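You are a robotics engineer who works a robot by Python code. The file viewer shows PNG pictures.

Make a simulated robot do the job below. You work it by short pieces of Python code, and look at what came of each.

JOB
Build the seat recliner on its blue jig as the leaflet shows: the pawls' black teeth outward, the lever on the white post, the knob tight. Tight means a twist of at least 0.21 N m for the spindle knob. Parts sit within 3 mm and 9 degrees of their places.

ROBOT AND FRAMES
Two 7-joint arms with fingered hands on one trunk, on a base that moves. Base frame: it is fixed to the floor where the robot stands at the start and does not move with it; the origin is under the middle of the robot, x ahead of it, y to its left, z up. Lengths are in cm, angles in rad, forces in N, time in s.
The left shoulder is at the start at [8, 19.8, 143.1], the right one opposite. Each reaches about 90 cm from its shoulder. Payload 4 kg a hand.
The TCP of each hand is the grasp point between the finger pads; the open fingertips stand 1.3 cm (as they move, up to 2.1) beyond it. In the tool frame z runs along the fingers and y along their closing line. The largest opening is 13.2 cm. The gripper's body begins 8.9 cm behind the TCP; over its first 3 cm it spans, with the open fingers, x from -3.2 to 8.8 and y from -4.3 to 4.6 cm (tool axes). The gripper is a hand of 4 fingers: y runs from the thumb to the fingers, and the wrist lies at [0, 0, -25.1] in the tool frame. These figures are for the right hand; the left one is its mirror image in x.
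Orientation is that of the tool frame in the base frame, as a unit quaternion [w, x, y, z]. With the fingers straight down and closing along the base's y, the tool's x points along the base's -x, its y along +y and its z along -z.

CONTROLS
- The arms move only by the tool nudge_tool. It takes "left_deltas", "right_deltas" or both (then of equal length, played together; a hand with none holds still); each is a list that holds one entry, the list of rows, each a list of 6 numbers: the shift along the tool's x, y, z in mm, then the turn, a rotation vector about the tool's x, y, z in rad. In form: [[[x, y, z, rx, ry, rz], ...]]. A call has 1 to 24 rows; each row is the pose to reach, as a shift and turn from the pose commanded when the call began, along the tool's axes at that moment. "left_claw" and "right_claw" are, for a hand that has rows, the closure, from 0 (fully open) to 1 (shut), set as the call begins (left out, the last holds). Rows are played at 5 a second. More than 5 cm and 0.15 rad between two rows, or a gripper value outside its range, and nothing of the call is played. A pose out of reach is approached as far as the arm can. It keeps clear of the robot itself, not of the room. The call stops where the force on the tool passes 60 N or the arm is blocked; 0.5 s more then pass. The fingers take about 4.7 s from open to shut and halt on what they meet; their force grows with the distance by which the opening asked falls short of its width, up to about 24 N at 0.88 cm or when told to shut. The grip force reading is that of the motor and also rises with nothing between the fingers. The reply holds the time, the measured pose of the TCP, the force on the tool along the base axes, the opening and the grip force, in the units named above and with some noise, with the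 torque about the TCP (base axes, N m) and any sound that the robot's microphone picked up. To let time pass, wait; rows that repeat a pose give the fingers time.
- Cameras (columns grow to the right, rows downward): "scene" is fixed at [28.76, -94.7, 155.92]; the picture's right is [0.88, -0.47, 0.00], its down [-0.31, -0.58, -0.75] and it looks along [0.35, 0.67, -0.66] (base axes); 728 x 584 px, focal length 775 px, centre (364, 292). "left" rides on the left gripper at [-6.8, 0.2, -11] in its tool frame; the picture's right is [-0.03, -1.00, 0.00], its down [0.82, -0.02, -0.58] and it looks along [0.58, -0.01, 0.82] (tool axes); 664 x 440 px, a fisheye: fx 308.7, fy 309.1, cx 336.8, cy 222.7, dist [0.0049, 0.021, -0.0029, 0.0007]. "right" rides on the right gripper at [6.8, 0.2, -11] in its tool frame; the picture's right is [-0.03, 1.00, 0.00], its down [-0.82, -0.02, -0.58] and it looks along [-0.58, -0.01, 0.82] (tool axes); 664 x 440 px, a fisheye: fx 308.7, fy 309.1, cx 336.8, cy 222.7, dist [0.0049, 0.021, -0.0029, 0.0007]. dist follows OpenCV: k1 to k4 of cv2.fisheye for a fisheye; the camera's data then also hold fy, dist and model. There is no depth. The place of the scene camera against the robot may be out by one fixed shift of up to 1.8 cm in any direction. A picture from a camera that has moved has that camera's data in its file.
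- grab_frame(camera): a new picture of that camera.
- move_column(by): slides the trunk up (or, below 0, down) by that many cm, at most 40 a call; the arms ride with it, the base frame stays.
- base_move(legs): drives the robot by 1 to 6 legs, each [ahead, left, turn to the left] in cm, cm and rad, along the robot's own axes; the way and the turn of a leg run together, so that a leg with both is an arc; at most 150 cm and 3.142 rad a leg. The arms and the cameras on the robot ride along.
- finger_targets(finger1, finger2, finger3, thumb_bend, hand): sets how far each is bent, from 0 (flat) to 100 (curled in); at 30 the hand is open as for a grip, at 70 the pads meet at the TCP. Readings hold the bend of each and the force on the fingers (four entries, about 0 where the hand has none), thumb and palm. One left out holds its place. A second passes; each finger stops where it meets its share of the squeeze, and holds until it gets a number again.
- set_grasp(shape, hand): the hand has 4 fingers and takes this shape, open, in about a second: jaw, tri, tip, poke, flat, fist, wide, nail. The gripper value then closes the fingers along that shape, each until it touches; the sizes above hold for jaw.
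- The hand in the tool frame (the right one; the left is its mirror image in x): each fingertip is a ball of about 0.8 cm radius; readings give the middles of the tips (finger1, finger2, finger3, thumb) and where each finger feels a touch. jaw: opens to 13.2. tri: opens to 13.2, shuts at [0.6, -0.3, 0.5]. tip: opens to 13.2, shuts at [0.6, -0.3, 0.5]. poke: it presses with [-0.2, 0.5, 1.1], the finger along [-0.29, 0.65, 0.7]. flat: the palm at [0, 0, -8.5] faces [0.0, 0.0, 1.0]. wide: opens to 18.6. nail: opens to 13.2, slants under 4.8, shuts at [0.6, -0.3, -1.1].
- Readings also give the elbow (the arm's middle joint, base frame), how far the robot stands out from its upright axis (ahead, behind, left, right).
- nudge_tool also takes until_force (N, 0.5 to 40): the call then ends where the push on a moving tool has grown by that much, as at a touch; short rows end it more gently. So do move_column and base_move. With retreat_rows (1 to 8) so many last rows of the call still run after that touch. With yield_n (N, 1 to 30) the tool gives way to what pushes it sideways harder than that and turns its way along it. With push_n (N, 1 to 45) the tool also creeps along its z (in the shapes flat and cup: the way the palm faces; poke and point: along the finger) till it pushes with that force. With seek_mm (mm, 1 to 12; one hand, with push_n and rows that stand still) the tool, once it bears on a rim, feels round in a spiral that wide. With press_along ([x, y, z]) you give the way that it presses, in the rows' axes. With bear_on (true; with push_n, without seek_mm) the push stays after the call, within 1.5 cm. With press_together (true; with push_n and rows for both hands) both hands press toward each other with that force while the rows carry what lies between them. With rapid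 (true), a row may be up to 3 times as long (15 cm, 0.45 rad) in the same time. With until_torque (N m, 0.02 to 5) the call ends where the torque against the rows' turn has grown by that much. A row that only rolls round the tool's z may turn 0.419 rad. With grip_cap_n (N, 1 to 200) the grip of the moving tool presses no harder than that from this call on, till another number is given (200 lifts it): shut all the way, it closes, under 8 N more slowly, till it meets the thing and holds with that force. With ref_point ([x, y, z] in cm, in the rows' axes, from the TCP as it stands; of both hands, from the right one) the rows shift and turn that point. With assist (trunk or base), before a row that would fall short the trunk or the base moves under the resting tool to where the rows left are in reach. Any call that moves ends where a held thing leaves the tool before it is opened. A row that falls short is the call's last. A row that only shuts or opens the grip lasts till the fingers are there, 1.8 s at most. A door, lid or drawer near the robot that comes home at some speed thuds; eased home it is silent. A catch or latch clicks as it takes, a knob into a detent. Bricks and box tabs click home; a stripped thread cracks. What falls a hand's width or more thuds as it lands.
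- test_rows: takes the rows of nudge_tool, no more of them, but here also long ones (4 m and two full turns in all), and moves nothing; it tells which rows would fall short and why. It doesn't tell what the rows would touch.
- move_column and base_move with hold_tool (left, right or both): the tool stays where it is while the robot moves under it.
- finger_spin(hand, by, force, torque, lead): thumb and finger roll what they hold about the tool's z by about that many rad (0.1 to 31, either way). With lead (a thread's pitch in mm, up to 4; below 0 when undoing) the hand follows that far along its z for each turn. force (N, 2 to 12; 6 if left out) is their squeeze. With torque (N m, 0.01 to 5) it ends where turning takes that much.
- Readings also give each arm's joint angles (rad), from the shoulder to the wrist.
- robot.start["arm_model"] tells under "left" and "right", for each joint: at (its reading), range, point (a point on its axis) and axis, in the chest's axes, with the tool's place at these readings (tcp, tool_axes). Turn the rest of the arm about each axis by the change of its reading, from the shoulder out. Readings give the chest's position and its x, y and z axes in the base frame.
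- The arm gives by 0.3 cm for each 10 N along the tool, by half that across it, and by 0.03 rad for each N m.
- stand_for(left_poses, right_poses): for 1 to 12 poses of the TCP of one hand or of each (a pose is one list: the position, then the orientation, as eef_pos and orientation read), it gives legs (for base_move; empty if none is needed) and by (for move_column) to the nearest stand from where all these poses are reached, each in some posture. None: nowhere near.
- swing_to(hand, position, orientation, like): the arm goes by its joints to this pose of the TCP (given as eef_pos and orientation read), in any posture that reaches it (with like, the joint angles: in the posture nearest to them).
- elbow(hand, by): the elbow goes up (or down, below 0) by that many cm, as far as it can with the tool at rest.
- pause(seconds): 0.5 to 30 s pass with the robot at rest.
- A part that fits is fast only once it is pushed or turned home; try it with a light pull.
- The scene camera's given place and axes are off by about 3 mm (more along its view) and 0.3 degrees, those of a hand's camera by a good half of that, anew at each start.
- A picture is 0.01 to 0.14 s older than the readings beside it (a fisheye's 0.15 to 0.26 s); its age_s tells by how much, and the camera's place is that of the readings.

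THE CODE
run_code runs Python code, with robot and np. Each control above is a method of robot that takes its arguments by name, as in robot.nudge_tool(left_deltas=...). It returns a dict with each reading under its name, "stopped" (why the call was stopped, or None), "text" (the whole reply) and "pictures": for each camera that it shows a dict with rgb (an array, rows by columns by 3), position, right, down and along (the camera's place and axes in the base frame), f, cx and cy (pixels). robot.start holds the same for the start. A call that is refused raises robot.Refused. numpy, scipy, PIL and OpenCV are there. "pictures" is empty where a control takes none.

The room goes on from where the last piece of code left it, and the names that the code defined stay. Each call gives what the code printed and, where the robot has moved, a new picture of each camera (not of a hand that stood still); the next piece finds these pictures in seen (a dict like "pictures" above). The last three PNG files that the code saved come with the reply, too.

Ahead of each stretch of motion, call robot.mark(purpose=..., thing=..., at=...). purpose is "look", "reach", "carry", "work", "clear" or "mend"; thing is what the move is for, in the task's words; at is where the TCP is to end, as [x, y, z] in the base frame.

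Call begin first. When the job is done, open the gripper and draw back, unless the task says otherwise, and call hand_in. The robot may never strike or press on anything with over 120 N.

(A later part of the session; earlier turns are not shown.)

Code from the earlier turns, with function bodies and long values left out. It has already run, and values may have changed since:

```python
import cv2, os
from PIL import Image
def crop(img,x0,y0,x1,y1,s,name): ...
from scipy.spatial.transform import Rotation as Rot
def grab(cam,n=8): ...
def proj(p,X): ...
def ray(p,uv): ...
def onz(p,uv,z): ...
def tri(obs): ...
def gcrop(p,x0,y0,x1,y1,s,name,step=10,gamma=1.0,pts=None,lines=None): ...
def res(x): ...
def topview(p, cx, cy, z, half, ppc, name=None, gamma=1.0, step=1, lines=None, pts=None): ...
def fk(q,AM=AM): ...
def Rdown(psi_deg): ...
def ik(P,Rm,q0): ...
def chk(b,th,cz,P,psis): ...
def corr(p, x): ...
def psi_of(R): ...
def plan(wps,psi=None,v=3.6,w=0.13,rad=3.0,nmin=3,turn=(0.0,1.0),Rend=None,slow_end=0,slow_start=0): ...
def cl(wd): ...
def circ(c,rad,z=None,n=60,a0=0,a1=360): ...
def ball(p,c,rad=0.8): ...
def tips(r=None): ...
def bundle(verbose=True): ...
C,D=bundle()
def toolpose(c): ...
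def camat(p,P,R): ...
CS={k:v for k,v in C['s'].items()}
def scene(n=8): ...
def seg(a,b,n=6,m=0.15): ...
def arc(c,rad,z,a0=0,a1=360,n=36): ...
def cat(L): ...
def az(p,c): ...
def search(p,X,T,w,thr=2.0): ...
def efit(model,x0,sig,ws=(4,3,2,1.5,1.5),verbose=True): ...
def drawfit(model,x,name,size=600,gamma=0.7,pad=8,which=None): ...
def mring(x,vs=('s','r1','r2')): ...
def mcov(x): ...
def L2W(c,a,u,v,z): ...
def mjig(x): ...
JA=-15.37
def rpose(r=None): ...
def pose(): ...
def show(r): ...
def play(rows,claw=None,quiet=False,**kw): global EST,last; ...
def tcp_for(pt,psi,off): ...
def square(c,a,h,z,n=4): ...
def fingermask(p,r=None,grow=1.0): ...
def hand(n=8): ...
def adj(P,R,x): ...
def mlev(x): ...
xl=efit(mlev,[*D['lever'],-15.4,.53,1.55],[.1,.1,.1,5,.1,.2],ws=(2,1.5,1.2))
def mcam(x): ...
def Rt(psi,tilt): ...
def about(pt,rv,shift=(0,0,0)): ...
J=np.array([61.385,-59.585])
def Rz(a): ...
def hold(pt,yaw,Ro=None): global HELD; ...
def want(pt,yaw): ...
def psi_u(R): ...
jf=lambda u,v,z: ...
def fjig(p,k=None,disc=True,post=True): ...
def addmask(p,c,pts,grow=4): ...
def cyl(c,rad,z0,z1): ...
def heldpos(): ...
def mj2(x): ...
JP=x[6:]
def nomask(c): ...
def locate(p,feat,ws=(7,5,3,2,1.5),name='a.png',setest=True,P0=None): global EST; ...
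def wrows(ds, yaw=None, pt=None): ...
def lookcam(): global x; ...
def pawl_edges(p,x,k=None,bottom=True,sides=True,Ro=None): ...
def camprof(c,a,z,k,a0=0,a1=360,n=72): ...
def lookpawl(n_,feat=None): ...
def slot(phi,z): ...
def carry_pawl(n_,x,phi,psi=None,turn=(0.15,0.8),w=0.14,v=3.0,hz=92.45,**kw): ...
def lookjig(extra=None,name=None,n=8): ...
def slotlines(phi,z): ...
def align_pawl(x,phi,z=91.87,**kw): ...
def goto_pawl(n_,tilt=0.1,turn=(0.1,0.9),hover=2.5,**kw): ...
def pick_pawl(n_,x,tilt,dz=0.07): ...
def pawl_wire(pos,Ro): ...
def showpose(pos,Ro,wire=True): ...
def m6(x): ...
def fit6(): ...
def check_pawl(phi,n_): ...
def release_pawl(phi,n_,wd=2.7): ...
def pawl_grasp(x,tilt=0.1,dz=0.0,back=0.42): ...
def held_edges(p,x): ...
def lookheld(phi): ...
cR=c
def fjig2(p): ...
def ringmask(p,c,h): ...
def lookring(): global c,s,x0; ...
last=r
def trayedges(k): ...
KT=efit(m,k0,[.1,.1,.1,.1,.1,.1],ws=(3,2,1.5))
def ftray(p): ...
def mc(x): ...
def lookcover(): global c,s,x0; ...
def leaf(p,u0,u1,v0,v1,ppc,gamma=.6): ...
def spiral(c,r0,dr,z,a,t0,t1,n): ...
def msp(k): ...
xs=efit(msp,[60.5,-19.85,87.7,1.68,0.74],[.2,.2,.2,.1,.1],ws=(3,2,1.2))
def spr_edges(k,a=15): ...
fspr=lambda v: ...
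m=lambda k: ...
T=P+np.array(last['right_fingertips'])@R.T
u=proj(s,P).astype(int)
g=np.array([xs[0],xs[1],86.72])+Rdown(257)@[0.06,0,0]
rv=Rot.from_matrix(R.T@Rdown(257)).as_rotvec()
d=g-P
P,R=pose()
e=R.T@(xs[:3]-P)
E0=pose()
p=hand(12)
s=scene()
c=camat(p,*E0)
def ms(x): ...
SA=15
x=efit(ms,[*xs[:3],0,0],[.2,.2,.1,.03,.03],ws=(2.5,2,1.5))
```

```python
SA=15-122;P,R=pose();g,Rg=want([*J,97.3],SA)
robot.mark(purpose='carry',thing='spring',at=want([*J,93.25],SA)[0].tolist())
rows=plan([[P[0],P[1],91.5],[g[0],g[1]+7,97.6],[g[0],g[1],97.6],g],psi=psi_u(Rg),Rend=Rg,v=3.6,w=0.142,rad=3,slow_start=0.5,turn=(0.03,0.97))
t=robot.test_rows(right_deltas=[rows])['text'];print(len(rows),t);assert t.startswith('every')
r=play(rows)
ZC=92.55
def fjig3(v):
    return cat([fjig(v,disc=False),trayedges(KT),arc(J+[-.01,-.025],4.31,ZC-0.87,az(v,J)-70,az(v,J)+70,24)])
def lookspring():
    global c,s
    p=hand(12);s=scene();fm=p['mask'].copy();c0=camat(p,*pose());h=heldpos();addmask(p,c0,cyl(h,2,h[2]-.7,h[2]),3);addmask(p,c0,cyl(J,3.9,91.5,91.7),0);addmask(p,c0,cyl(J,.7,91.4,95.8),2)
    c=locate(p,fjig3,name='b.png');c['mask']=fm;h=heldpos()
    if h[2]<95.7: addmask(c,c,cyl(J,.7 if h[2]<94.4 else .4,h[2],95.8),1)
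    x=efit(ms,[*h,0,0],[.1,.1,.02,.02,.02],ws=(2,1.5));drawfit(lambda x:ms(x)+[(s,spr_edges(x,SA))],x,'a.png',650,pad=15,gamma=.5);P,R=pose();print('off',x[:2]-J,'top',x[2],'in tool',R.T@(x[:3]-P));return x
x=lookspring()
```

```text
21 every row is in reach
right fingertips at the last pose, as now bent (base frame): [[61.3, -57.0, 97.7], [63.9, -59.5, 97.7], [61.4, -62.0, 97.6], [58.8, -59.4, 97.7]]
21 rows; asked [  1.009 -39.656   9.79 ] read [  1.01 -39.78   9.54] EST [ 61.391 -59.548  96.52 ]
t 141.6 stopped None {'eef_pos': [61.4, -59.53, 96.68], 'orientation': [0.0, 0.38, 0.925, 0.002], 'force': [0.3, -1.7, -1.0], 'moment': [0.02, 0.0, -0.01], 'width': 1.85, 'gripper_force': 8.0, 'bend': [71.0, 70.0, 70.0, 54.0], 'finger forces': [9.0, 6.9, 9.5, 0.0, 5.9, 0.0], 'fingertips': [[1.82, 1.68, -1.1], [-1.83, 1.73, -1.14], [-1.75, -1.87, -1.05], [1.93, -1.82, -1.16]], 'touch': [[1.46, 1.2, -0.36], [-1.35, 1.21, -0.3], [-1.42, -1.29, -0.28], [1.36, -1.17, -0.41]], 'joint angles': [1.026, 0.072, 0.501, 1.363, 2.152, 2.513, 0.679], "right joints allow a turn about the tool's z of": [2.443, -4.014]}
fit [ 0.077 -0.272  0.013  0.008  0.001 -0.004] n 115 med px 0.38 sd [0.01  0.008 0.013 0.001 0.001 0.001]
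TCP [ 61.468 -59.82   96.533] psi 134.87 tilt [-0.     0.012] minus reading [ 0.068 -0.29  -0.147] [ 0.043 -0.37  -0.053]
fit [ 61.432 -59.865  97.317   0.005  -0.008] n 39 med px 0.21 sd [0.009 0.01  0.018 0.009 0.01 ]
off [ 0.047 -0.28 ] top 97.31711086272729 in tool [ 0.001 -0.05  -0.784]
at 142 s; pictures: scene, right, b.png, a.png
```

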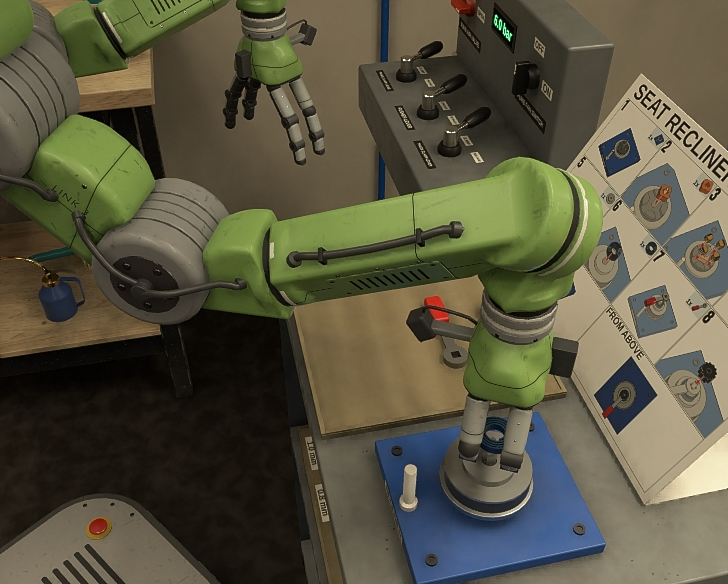

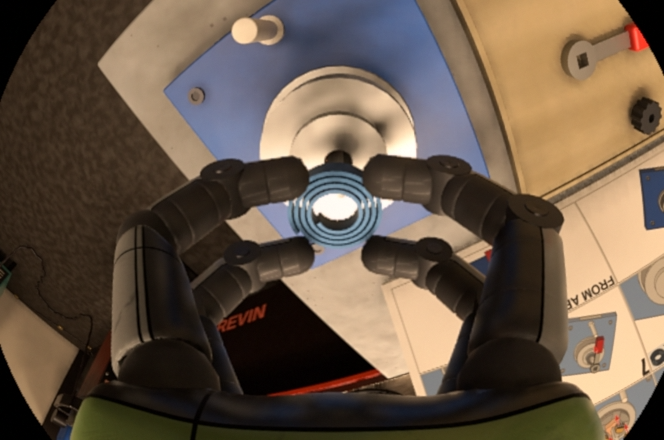

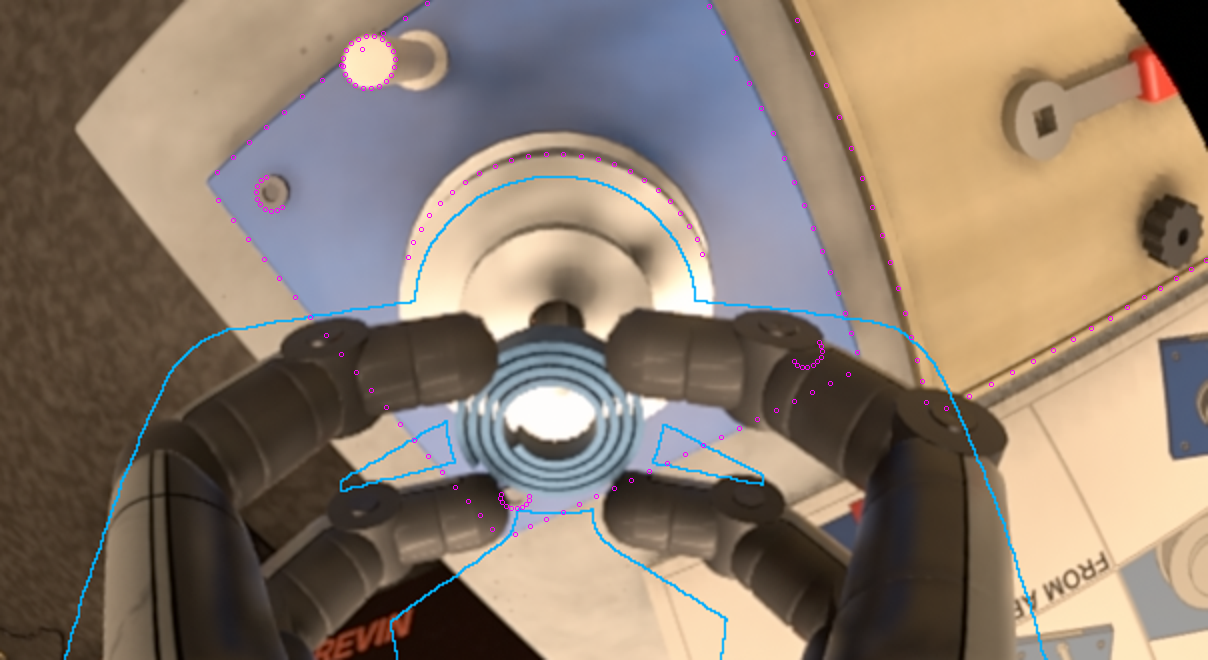

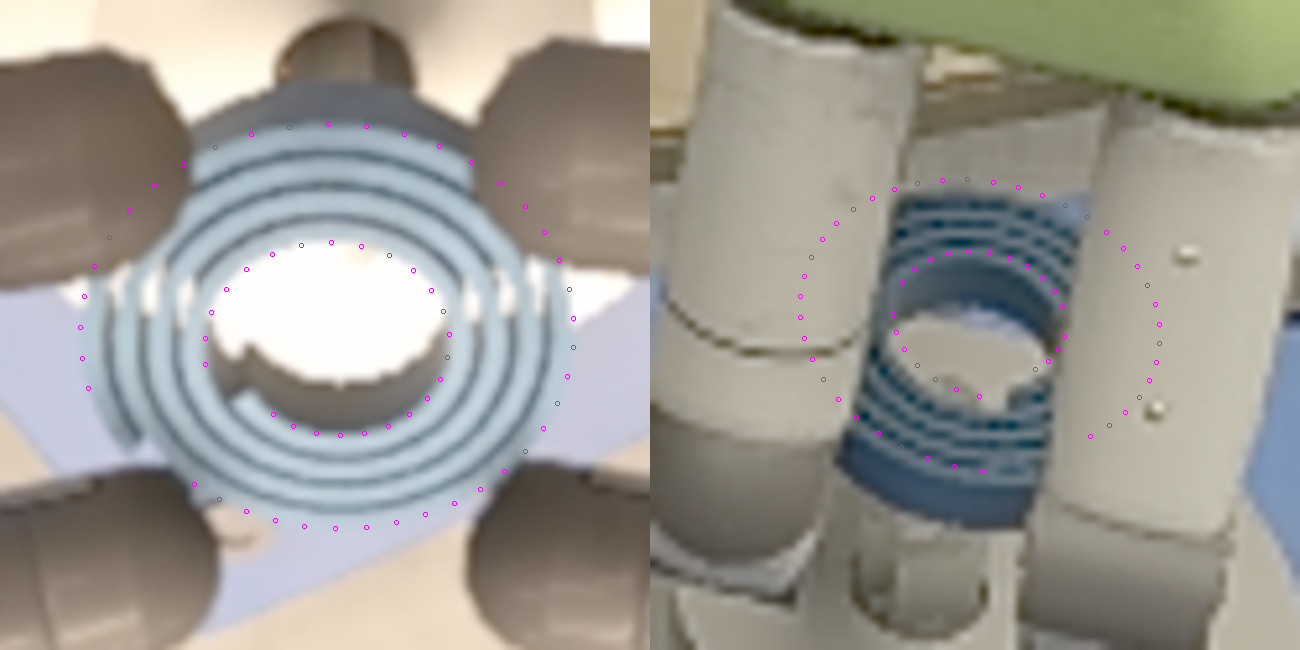

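```python
def fjig3(v):
    return cat([fjig(v,disc=False),arc(J,JP[3],JP[4],az(v,J)-55,az(v,J)+55,24)])
hold((x[:3]+heldpos())/2,SA);dd=(J-heldpos()[:2])*0.9;H=x[2]-0.08-95.4
r=play(wrows([[*dd*a,-H*f] for a,f in((.6,.05),(1,.2),(1,.42),(1,.66),(1,.88),(1,1),(1,1))]),until_force=3)
x=lookspring()
```

```text
7 rows; asked [-0.056  0.252 -1.837] read [-0.08  0.2  -1.88] EST [ 61.412 -59.568  94.696]
t 143.4 stopped None {'eef_pos': [61.32, -59.33, 94.8], 'orientation': [0.0, 0.38, 0.925, 0.002], 'force': [-0.3, -0.5, 0.1], 'moment': [-0.01, -0.01, -0.02], 'width': 1.85, 'gripper_force': 8.2, 'bend': [71.0, 70.0, 70.0, 54.0], 'finger forces': [9.0, 7.1, 9.7, 0.0, 6.1, 0.1], 'fingertips': [[1.82, 1.68, -1.1], [-1.83, 1.73, -1.14], [-1.75, -1.87, -1.05], [1.93, -1.82, -1.16]], 'touch': [[1.41, 1.14, -0.43], [-1.41, 1.19, -0.43], [-1.38, -1.29, -0.29], [1.48, -1.25, -0.43]], 'joint angles': [1.023, 0.086, 0.438, 1.37, 2.218, 2.426, 0.75], "right joints allow a turn about the tool's z of": [2.269, -4.014]}
fit [ 0.149 -0.056 -0.071  0.008  0.005 -0.004] n 94 med px 0.23 sd [0.008 0.008 0.012 0.001 0.001 0.001]
TCP [ 61.561 -59.624  94.625] psi 134.98 tilt [-0.004  0.011] minus reading [ 0.241 -0.294 -0.175] [ 0.196 -0.182 -0.011]
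fit [ 61.541 -59.681  95.391   0.005   0.002] n 38 med px 0.23 sd [0.009 0.009 0.018 0.01  0.01 ]
off [ 0.156 -0.096] top 95.39084706875782 in tool [-0.017 -0.051 -0.766]
at 143 s; pictures: scene, right, b.png, a.png
```

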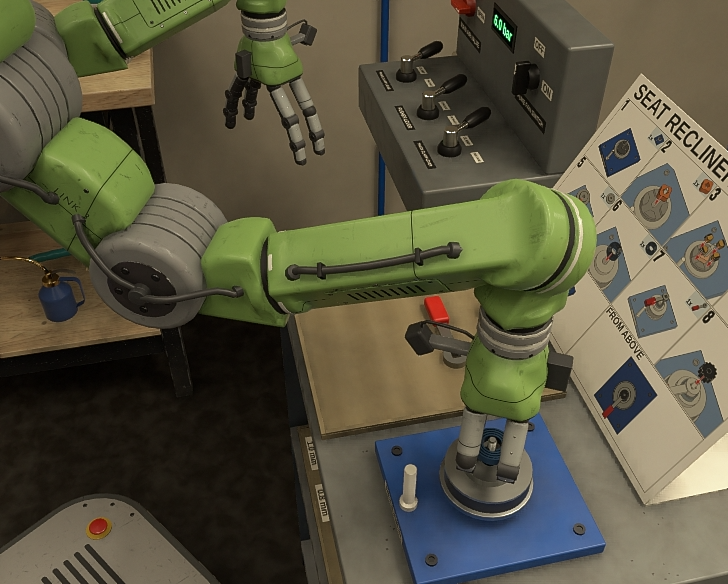

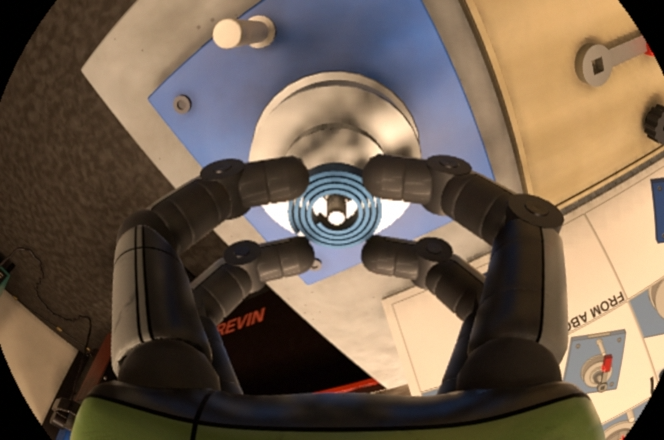

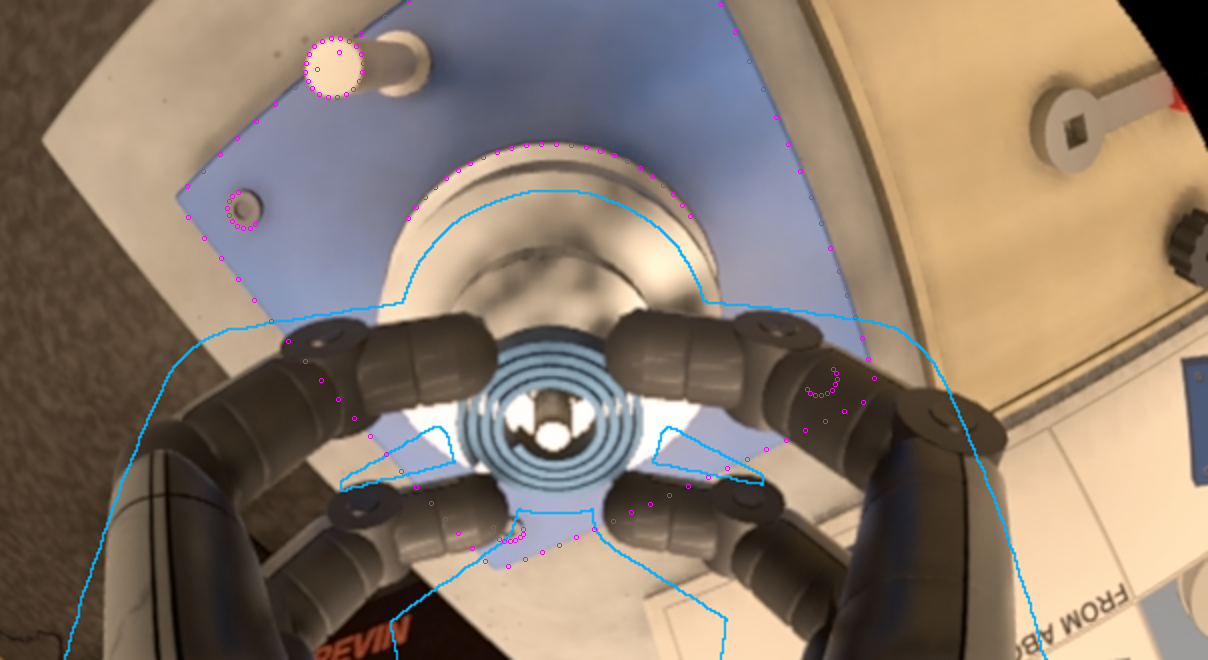

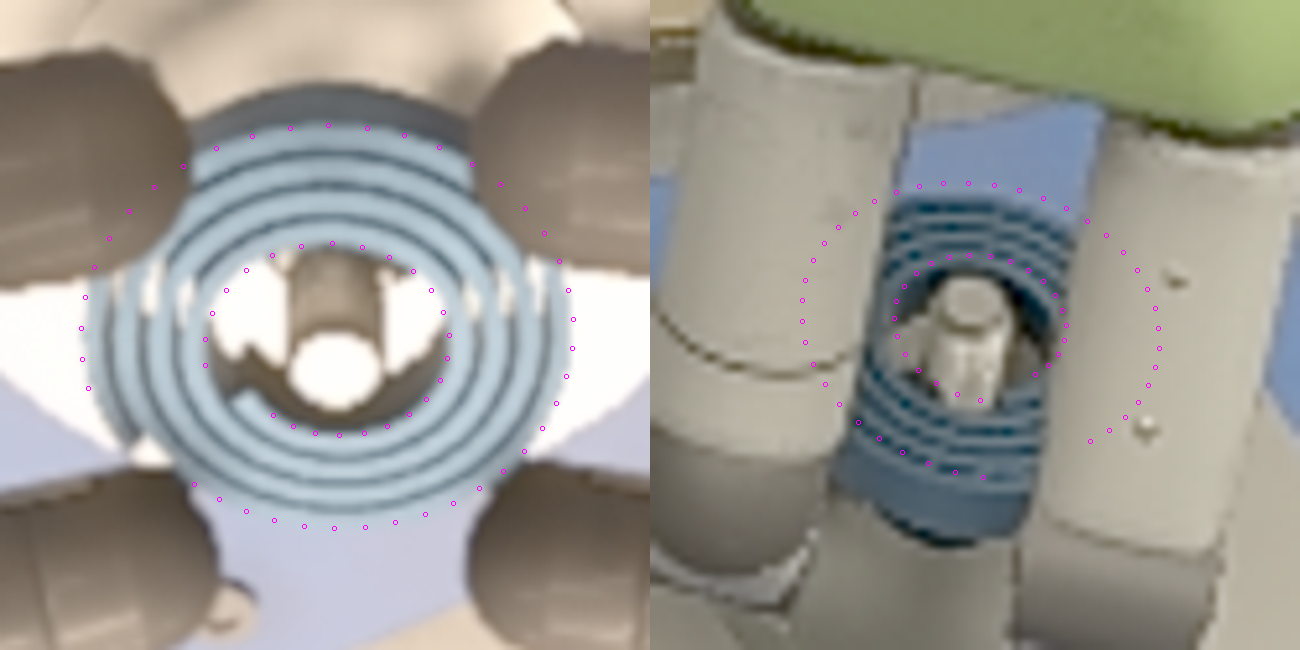

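```python
print('spin top proj',proj(c,[*J,95.74]),proj(s,[*J,95.74]))
P0,R0=pose();sm=dict(s);sm['mask']=np.ones(s['rgb'].shape[:2],bool)
mm=np.zeros(s['rgb'].shape[:2],np.uint8);u=proj(s,x[:3]);cv2.fillPoly(mm,[np.array([[u[0]-4,u[1]-20],[u[0]+10,u[1]-20],[u[0]+4,u[1]+22],[u[0]-12,u[1]+22]]).round().astype(np.int32)],1);sm['mask']=mm==0
m=lambda k:[(c,spr_edges(k,SA)),(sm,cat([spr_edges(k,SA),spiral(k,1.72,.26,k[2]-.69,SA,305,355,8)]))]
k=efit(m,[x[0],x[1]-.05,x[2]-.1],[.2,.2,.3],ws=(1.5,1.2));print(k[:2]-J)
gcrop(c,305,180,365,240,11,'a.png',gamma=1.5,step=5,lines=[proj(c,circ([*J,95.74],.3)),proj(c,np.array([jf(a*.5,b*.5,94.25) for a,b in((1,1),(1,-1),(-1,-1),(-1,1),(1,1))]))],pts=proj(c,spr_edges(k,SA)[0]))
gcrop(s,470,420,515,470,14,'b.png',gamma=.6,step=5,lines=[proj(s,circ([*J,95.74],.3))],pts=proj(s,m(k)[1][1][0]))
```

```text
spin top proj [334.761 215.006] [492.227 438.939]
fit [ 61.58  -59.717  95.302] n 62 med px 0.24 sd [0.009 0.007 0.015]
[ 0.195 -0.132]
at 143 s; pictures: a.png, b.png
```

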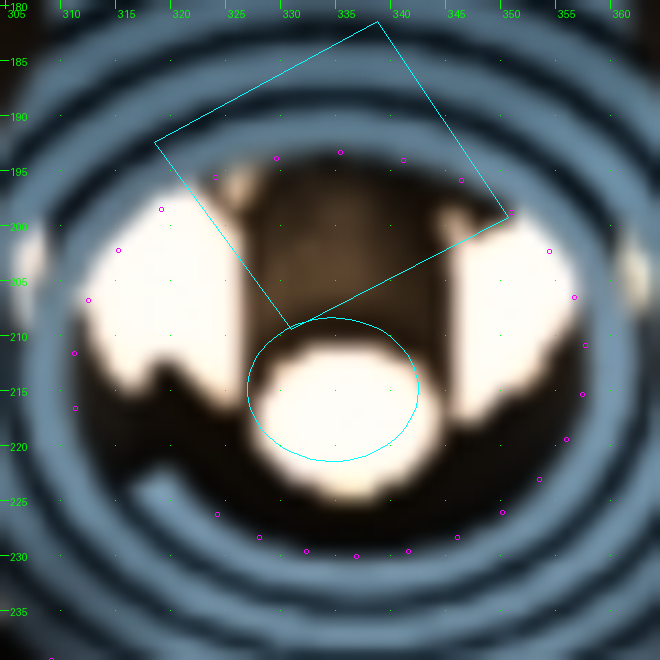

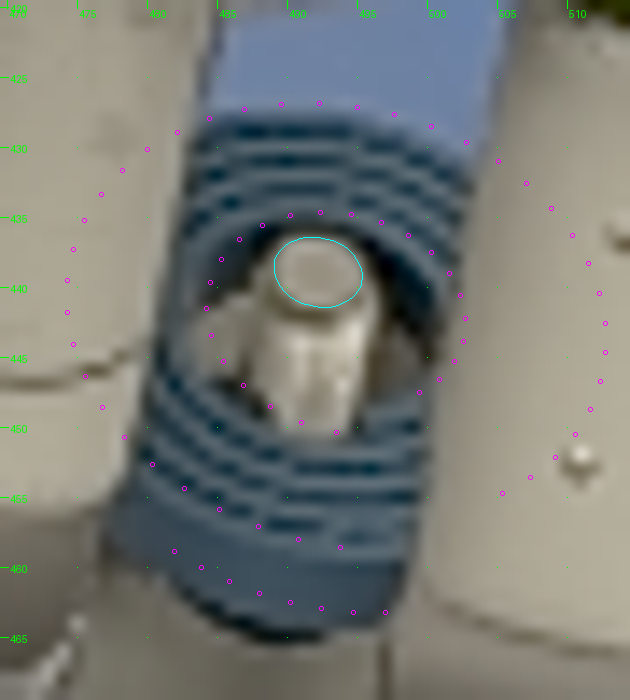

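```python
pp=dict(c);addmask(pp,c,cyl(heldpos(),2,94.7,95.4),3);pn=nomask(c);F1=fjig3(c);F2=cat([arc(J,.31,95.74,n=30)])
m=lambda k:[(camat(pp,*adj(P0,R0,k)),F1),(camat(pn,*adj(P0,R0,k)),F2)]
k=efit(m,[-0.08,0.03,0,0,0,0],[.2]*3+[.008]*3,ws=(3,2,1.5,1.2));EST=adj(P0,R0,k);c=camat(c,*EST);print(EST[0],EST[1][:2,2],proj(c,[*J,95.74]))
m2=lambda k:[(c,spr_edges(k,SA)),(sm,cat([spr_edges(k,SA),spiral(k,1.72,.26,k[2]-.69,SA,305,355,8)]))]
for z in (95.2,95.35):
    x=efit(m2,[*heldpos()[:2],z],[.2,.2,.3],ws=(1.5,1.2));print(x[:2]-J,heldpos()-[*J,0])
drawfit(m2,x,'a.png',650,pad=10,gamma=.6)
```

```text
fit [-0.057  0.001 -0.1   -0.004 -0.007  0.004] n 121 med px 0.35 sd [0.005 0.005 0.009 0.001 0.001 0.001]
[ 61.504 -59.622  94.525] [0.002 0.008] [335.91  217.527]
fit [ 61.504 -59.701  95.225] n 68 med px 0.33 sd [0.008 0.007 0.015]
[ 0.119 -0.116] [ 0.096 -0.079 95.306]
fit [ 61.5   -59.698  95.235] n 67 med px 0.33 sd [0.009 0.007 0.015]
[ 0.115 -0.113] [ 0.096 -0.079 95.306]
at 143 s; pictures: a.png
```

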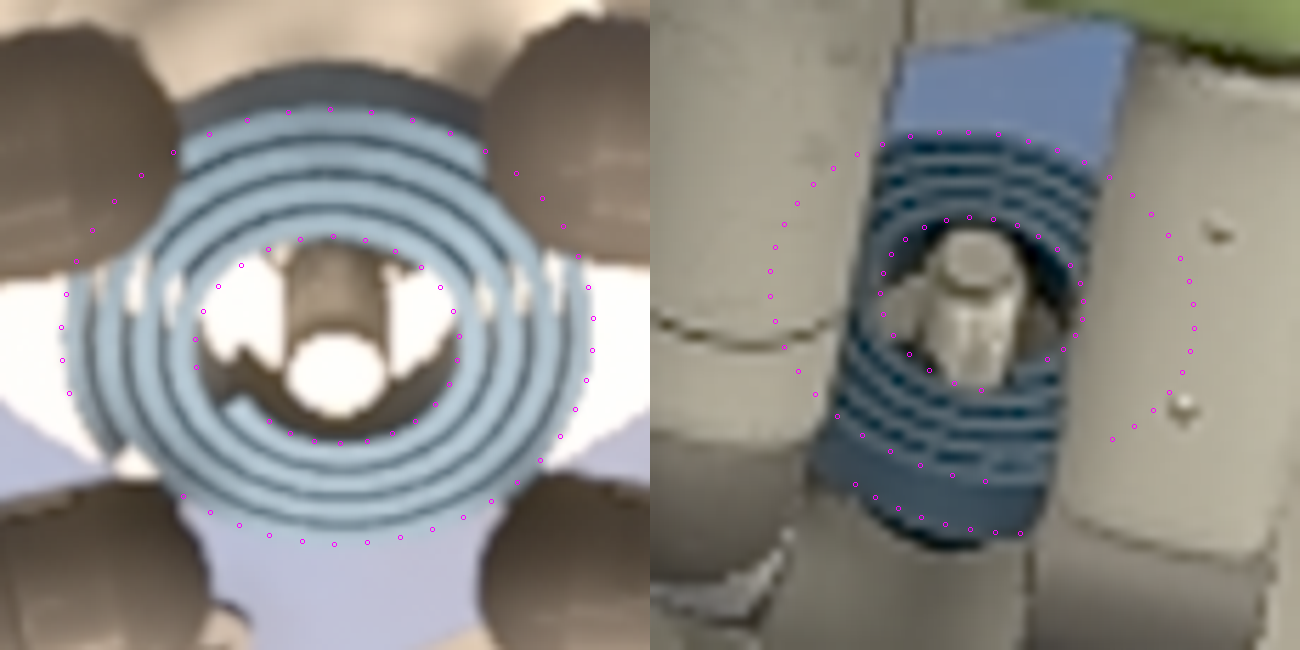

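```python
dd=np.array([-0.065,0.085]);H=95.25-(ZC+0.70)
r=play(wrows([[*dd,-z] for z in (0,.1,.22,.35,.55,.85,1.2,1.55,H-.2,H-.05,H,H)]),until_force=3.5)
def fjig3(v):
    return cat([fjig(v,disc=False),arc(J,JP[3],JP[4]-0.1,az(v,J)-55,az(v,J)+55,16)])
x=lookspring()
```

```text
12 rows; asked [-0.065  0.085 -2.   ] read [-0.05  0.17 -1.88] EST [ 61.454 -59.452  92.645]
t 146.2 stopped stopped in row 12 (right hand): the force on the tool changed by as much as was asked; the commanded pose now lies on the row's line, as far along as the tool got {'eef_pos': [61.27, -59.16, 92.92], 'orientation': [0.0, 0.38, 0.925, 0.002], 'force': [-0.2, -0.2, 0.6], 'moment': [-0.03, 0.0, -0.04], 'width': 1.89, 'gripper_force': 7.7, 'bend': [70.0, 70.0, 70.0, 54.0], 'finger forces': [9.6, 7.2, 10.3, 0.0, 6.5, 0.0], 'fingertips': [[1.82, 1.68, -1.1], [-1.83, 1.73, -1.14], [-1.8, -1.84, -1.1], [1.89, -1.75, -1.11]], 'touch': [[1.37, 1.22, -0.34], [-1.38, 1.21, -0.29], [-1.39, -1.35, -0.32], [1.36, -1.15, -0.37]], 'joint angles': [1.021, 0.096, 0.386, 1.367, 2.278, 2.34, 0.81], "right joints allow a turn about the tool's z of": [2.269, -4.014], 'stopped in row 12 (right hand)': "the force on the tool changed by as much as was asked; the commanded pose now lies on the row's line, as far along as the tool got"}
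fit [-0.075 -0.037  0.124  0.004  0.006 -0.003] n 86 med px 0.24 sd [0.006 0.006 0.01  0.001 0.001 0.001]
TCP [ 61.379 -59.489  92.769] psi 134.98 tilt [-0.004  0.009] minus reading [ 0.109 -0.329 -0.151] [ 0.057 -0.16  -0.175]
fit [ 61.362 -59.536  93.562   0.001  -0.007] n 29 med px 0.15 sd [0.01  0.011 0.017 0.014 0.011]
off [-0.023  0.049] top 93.56237685030665 in tool [-0.014 -0.042 -0.794]
at 146 s; pictures: scene, right, b.png, a.png
```

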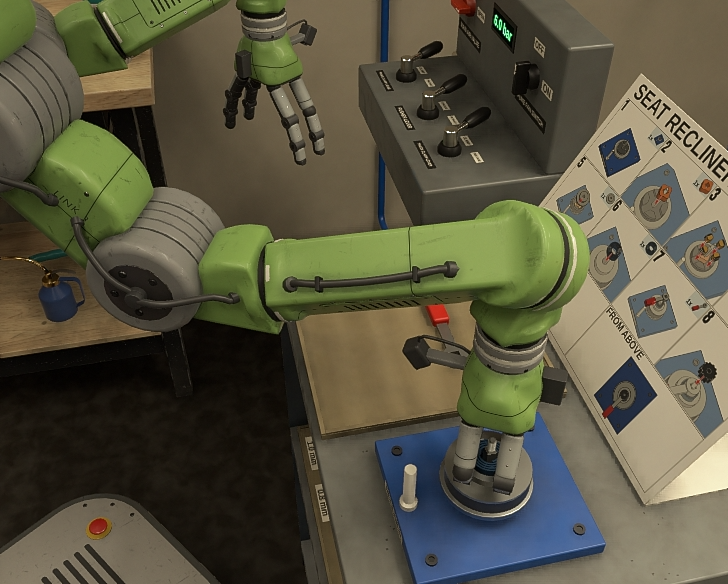

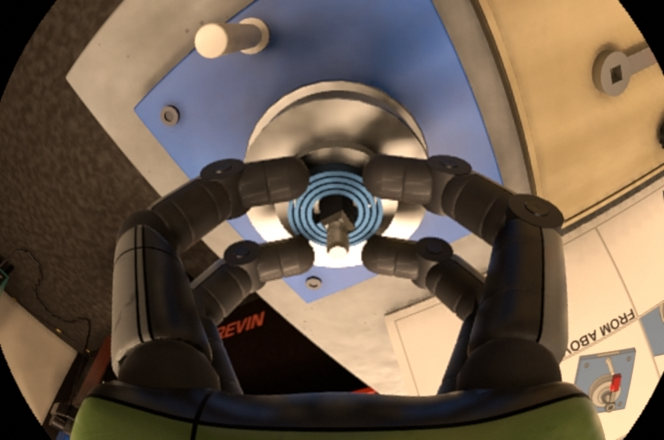

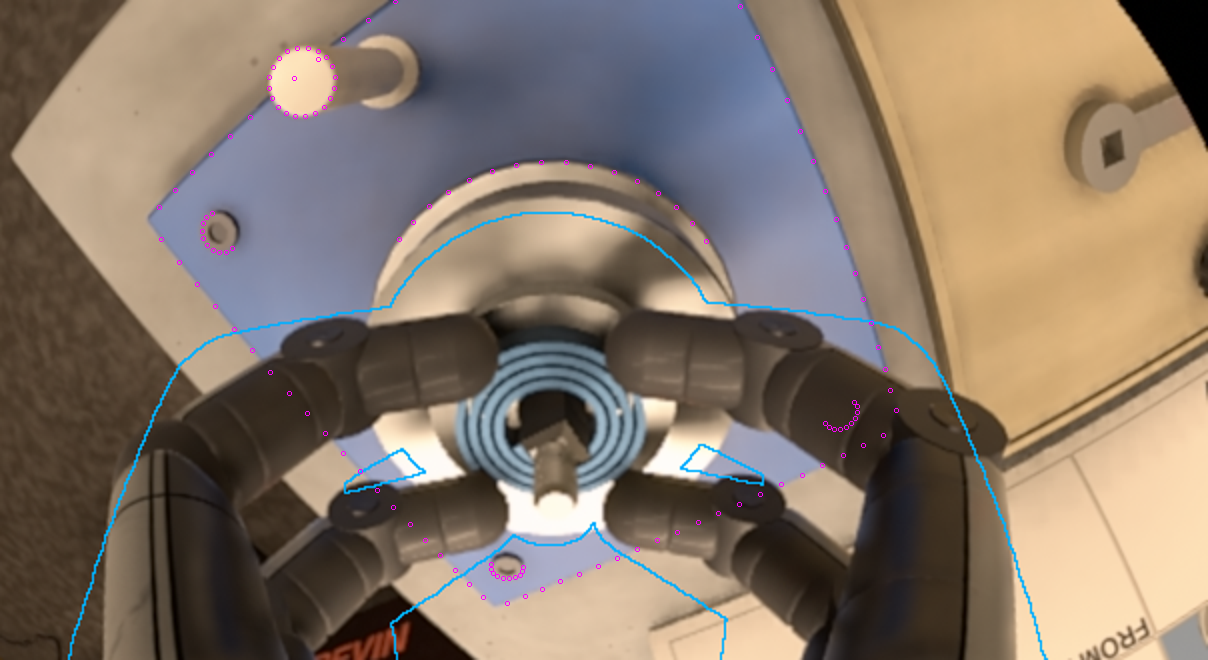

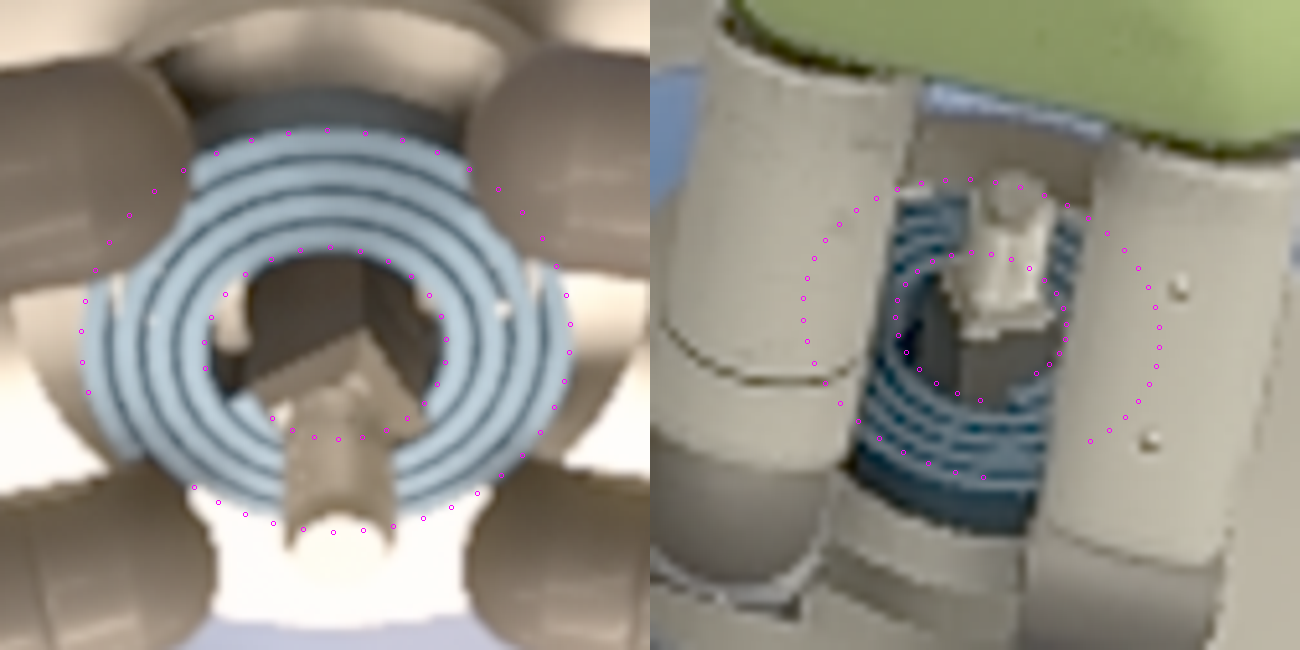

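```python
LY=JA+90
lf=lambda u,v,z:L2W(xl,LY,u,v,z)
def boxw(f,u0,u1,hw,z0,z1):
    o=[(u0,-hw),(u1,-hw),(u1,hw),(u0,hw),(u0,-hw)]
    return [np.array([f(*a,z) for a in o]) for z in(z0,z1)]+[np.array([f(*a,z0),f(*a,z1)]) for a in o[:4]]
W=boxw(lf,1.35,5.6,.7,87.2,87.6)+boxw(lf,5.6,10.2,1.1,86.9,87.9)+[circ(xl,1.51,86.83),circ(xl,1.51,87.64)]
ims=[]
for v in (C['r1'],CS,cR):
    uv=proj(v,np.concatenate(W));lo=np.maximum(uv.min(0)-8,0).astype(int);hi=(uv.max(0)+8).astype(int);m_=int(max(hi-lo))
    row=[]
    for L in ([],W):
        gcrop(v,lo[0],lo[1],lo[0]+m_,lo[1]+m_,750/m_,'/tmp/t.bmp',step=0,gamma=.7,lines=[proj(v,w) for w in L]);row.append(np.array(Image.open('/tmp/t.bmp').resize((750,750))))
    ims.append(np.concatenate(row,1))
for im,n_ in zip(ims,'abc'): Image.fromarray(im).save(n_+'.png')
```

```text
at 146 s; pictures: a.png, b.png, c.png
```

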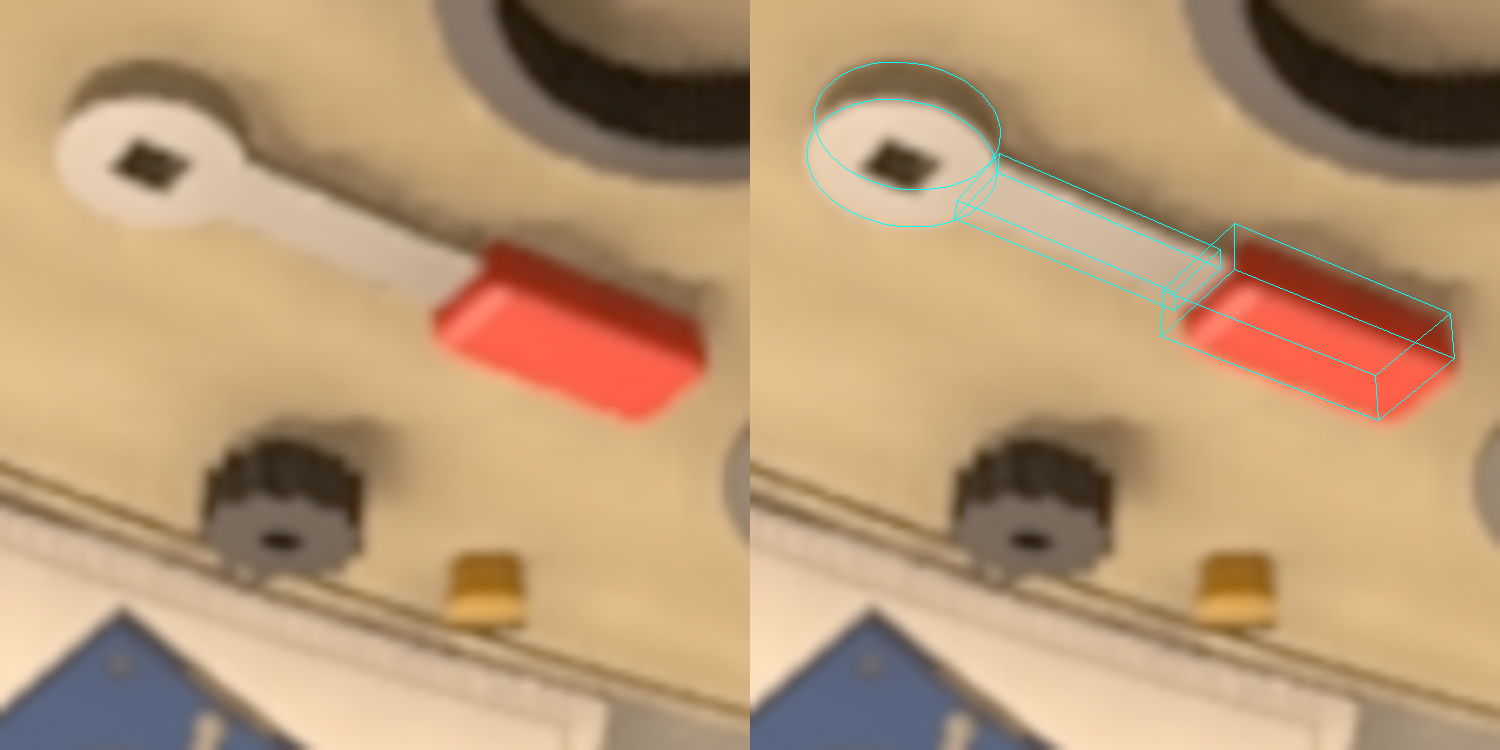

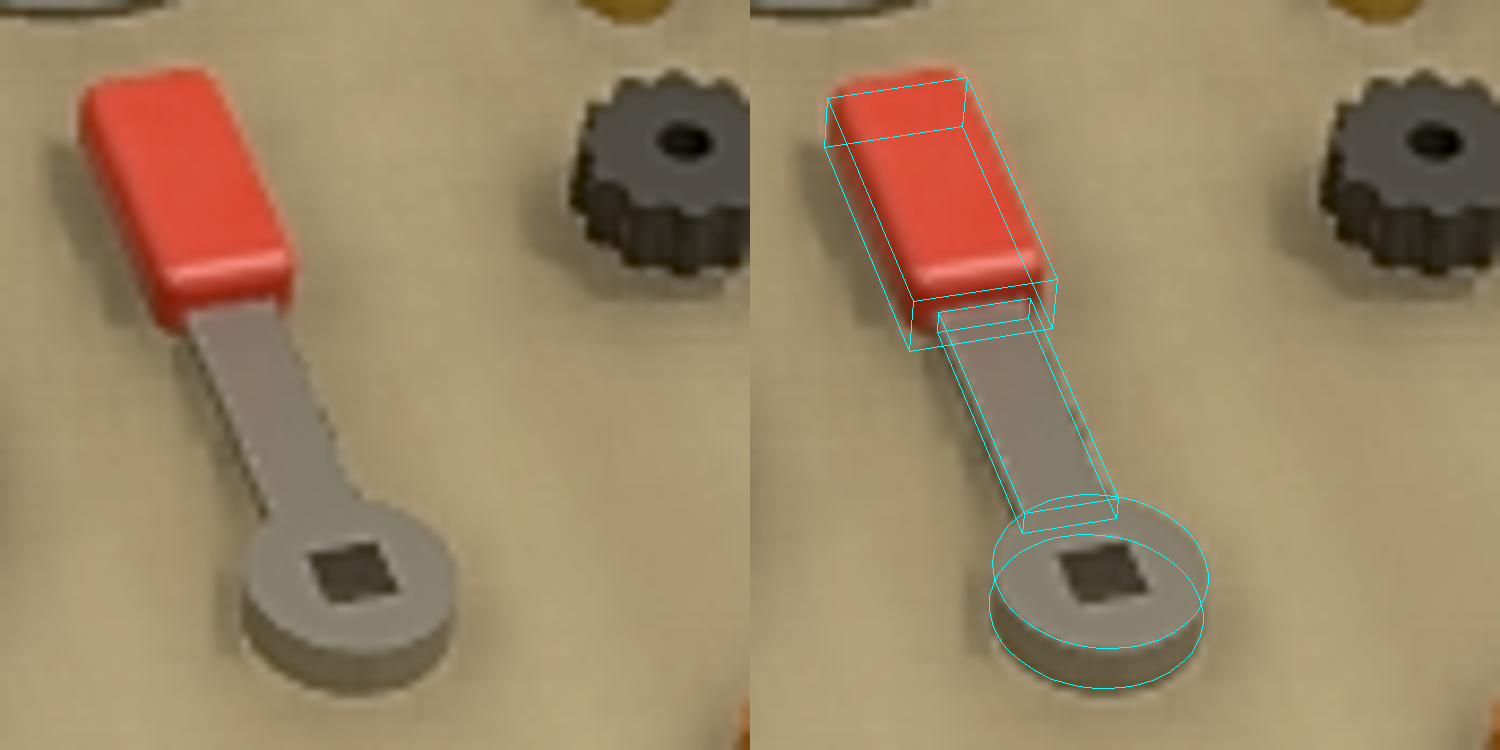

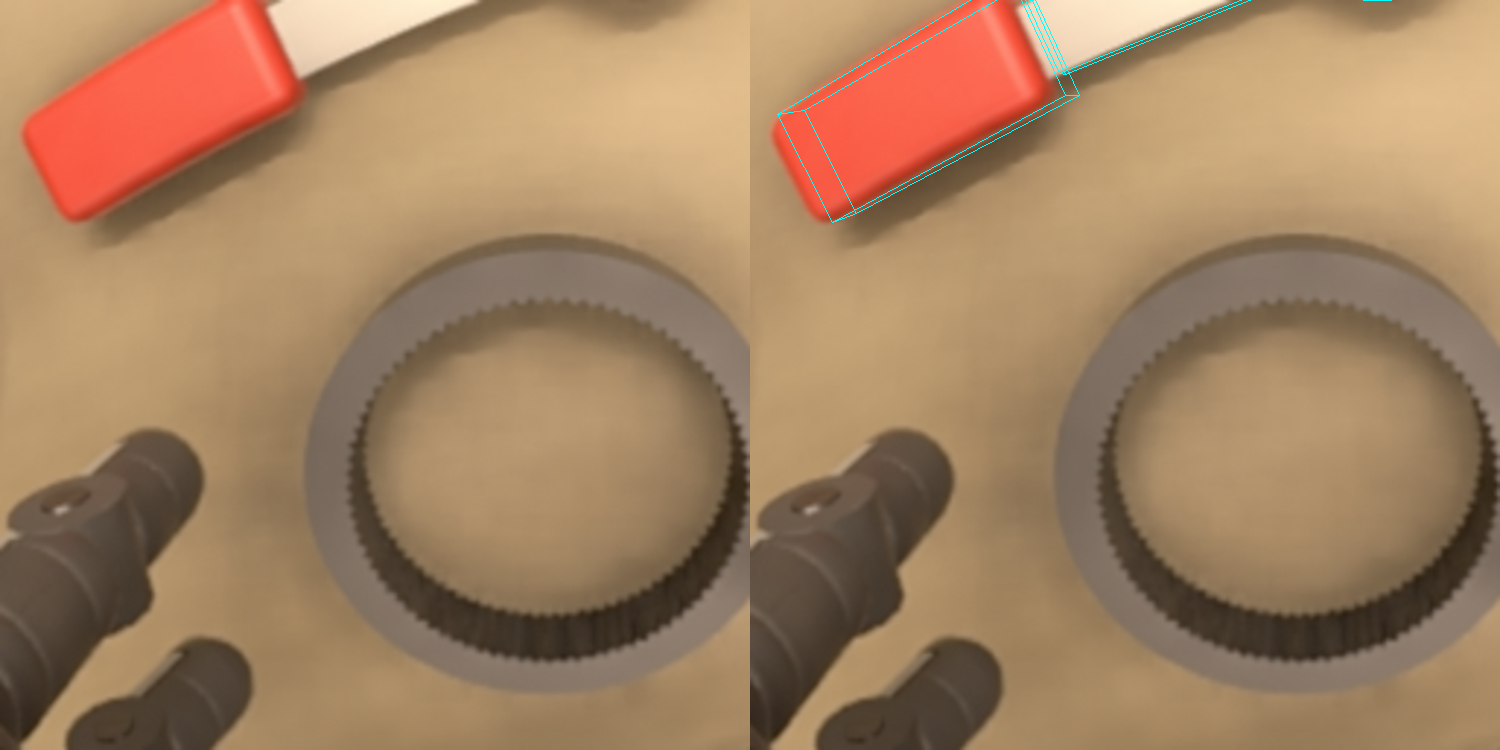

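```python
import inspect
print(last['text'])
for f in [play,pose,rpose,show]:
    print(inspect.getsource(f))
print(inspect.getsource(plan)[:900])
p=hand(8);s=scene(8)
Image.fromarray(np.clip(p['rgb'],0,255).astype(np.uint8)).resize((1328,880)).save('a.png')
Image.fromarray(np.clip(s['rgb'],0,255).astype(np.uint8)).resize((1456,1168)).save('b.png')
```

```text
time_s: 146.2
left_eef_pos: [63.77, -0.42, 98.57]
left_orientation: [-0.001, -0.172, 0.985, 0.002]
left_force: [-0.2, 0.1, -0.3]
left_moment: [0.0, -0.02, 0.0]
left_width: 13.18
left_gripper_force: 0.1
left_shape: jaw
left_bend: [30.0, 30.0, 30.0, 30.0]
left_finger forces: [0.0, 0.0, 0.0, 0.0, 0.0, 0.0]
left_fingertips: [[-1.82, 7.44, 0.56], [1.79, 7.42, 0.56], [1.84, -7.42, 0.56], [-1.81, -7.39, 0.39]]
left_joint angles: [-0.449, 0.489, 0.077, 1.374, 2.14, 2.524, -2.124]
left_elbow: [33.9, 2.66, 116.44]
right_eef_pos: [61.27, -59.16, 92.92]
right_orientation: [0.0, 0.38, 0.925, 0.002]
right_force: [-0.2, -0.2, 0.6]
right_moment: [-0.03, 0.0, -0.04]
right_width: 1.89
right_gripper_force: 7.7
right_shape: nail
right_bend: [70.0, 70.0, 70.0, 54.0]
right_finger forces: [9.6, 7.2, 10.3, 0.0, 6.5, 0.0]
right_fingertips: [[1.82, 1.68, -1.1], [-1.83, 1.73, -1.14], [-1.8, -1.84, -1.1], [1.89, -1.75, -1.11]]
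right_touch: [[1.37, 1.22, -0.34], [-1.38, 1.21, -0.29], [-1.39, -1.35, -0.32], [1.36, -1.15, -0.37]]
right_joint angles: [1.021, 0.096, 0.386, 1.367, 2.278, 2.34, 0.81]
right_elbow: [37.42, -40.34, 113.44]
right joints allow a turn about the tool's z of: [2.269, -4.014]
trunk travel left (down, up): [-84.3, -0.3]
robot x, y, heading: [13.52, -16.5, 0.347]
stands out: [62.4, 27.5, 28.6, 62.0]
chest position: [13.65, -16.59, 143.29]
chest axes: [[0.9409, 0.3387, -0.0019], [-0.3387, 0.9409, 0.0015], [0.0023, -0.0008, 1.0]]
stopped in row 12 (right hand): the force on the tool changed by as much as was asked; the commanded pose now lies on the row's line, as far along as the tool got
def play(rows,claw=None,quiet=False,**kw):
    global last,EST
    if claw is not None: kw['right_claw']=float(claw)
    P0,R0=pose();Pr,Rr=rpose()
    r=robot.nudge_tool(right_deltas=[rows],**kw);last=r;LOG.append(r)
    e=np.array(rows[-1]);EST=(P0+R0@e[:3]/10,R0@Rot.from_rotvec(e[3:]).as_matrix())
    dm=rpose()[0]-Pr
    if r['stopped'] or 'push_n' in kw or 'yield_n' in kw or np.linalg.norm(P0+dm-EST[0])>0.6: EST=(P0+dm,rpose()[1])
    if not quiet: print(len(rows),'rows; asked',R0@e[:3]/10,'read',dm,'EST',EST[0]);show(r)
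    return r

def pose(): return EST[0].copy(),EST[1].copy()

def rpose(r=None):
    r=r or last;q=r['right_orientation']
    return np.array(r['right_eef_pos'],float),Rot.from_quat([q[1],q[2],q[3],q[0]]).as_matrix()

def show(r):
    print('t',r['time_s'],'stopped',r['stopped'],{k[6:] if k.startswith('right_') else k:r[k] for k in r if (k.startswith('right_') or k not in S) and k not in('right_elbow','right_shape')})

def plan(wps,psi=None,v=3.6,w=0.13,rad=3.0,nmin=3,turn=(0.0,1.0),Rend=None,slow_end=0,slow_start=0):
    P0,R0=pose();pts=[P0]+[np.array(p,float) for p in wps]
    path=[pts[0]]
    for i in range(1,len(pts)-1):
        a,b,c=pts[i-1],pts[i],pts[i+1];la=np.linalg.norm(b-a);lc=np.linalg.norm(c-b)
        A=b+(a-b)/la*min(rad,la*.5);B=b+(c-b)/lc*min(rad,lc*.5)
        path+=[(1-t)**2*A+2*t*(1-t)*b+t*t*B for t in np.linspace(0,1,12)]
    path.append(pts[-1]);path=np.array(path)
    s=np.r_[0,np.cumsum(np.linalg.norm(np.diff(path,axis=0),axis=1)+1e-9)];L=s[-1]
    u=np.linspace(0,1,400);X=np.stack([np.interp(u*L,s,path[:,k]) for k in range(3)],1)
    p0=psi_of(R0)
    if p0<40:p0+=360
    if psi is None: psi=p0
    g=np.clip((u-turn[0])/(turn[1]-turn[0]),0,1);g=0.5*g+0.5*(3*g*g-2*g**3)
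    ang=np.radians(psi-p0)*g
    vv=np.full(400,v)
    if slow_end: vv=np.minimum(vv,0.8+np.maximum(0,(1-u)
at 146 s; pictures: a.png, b.png
```

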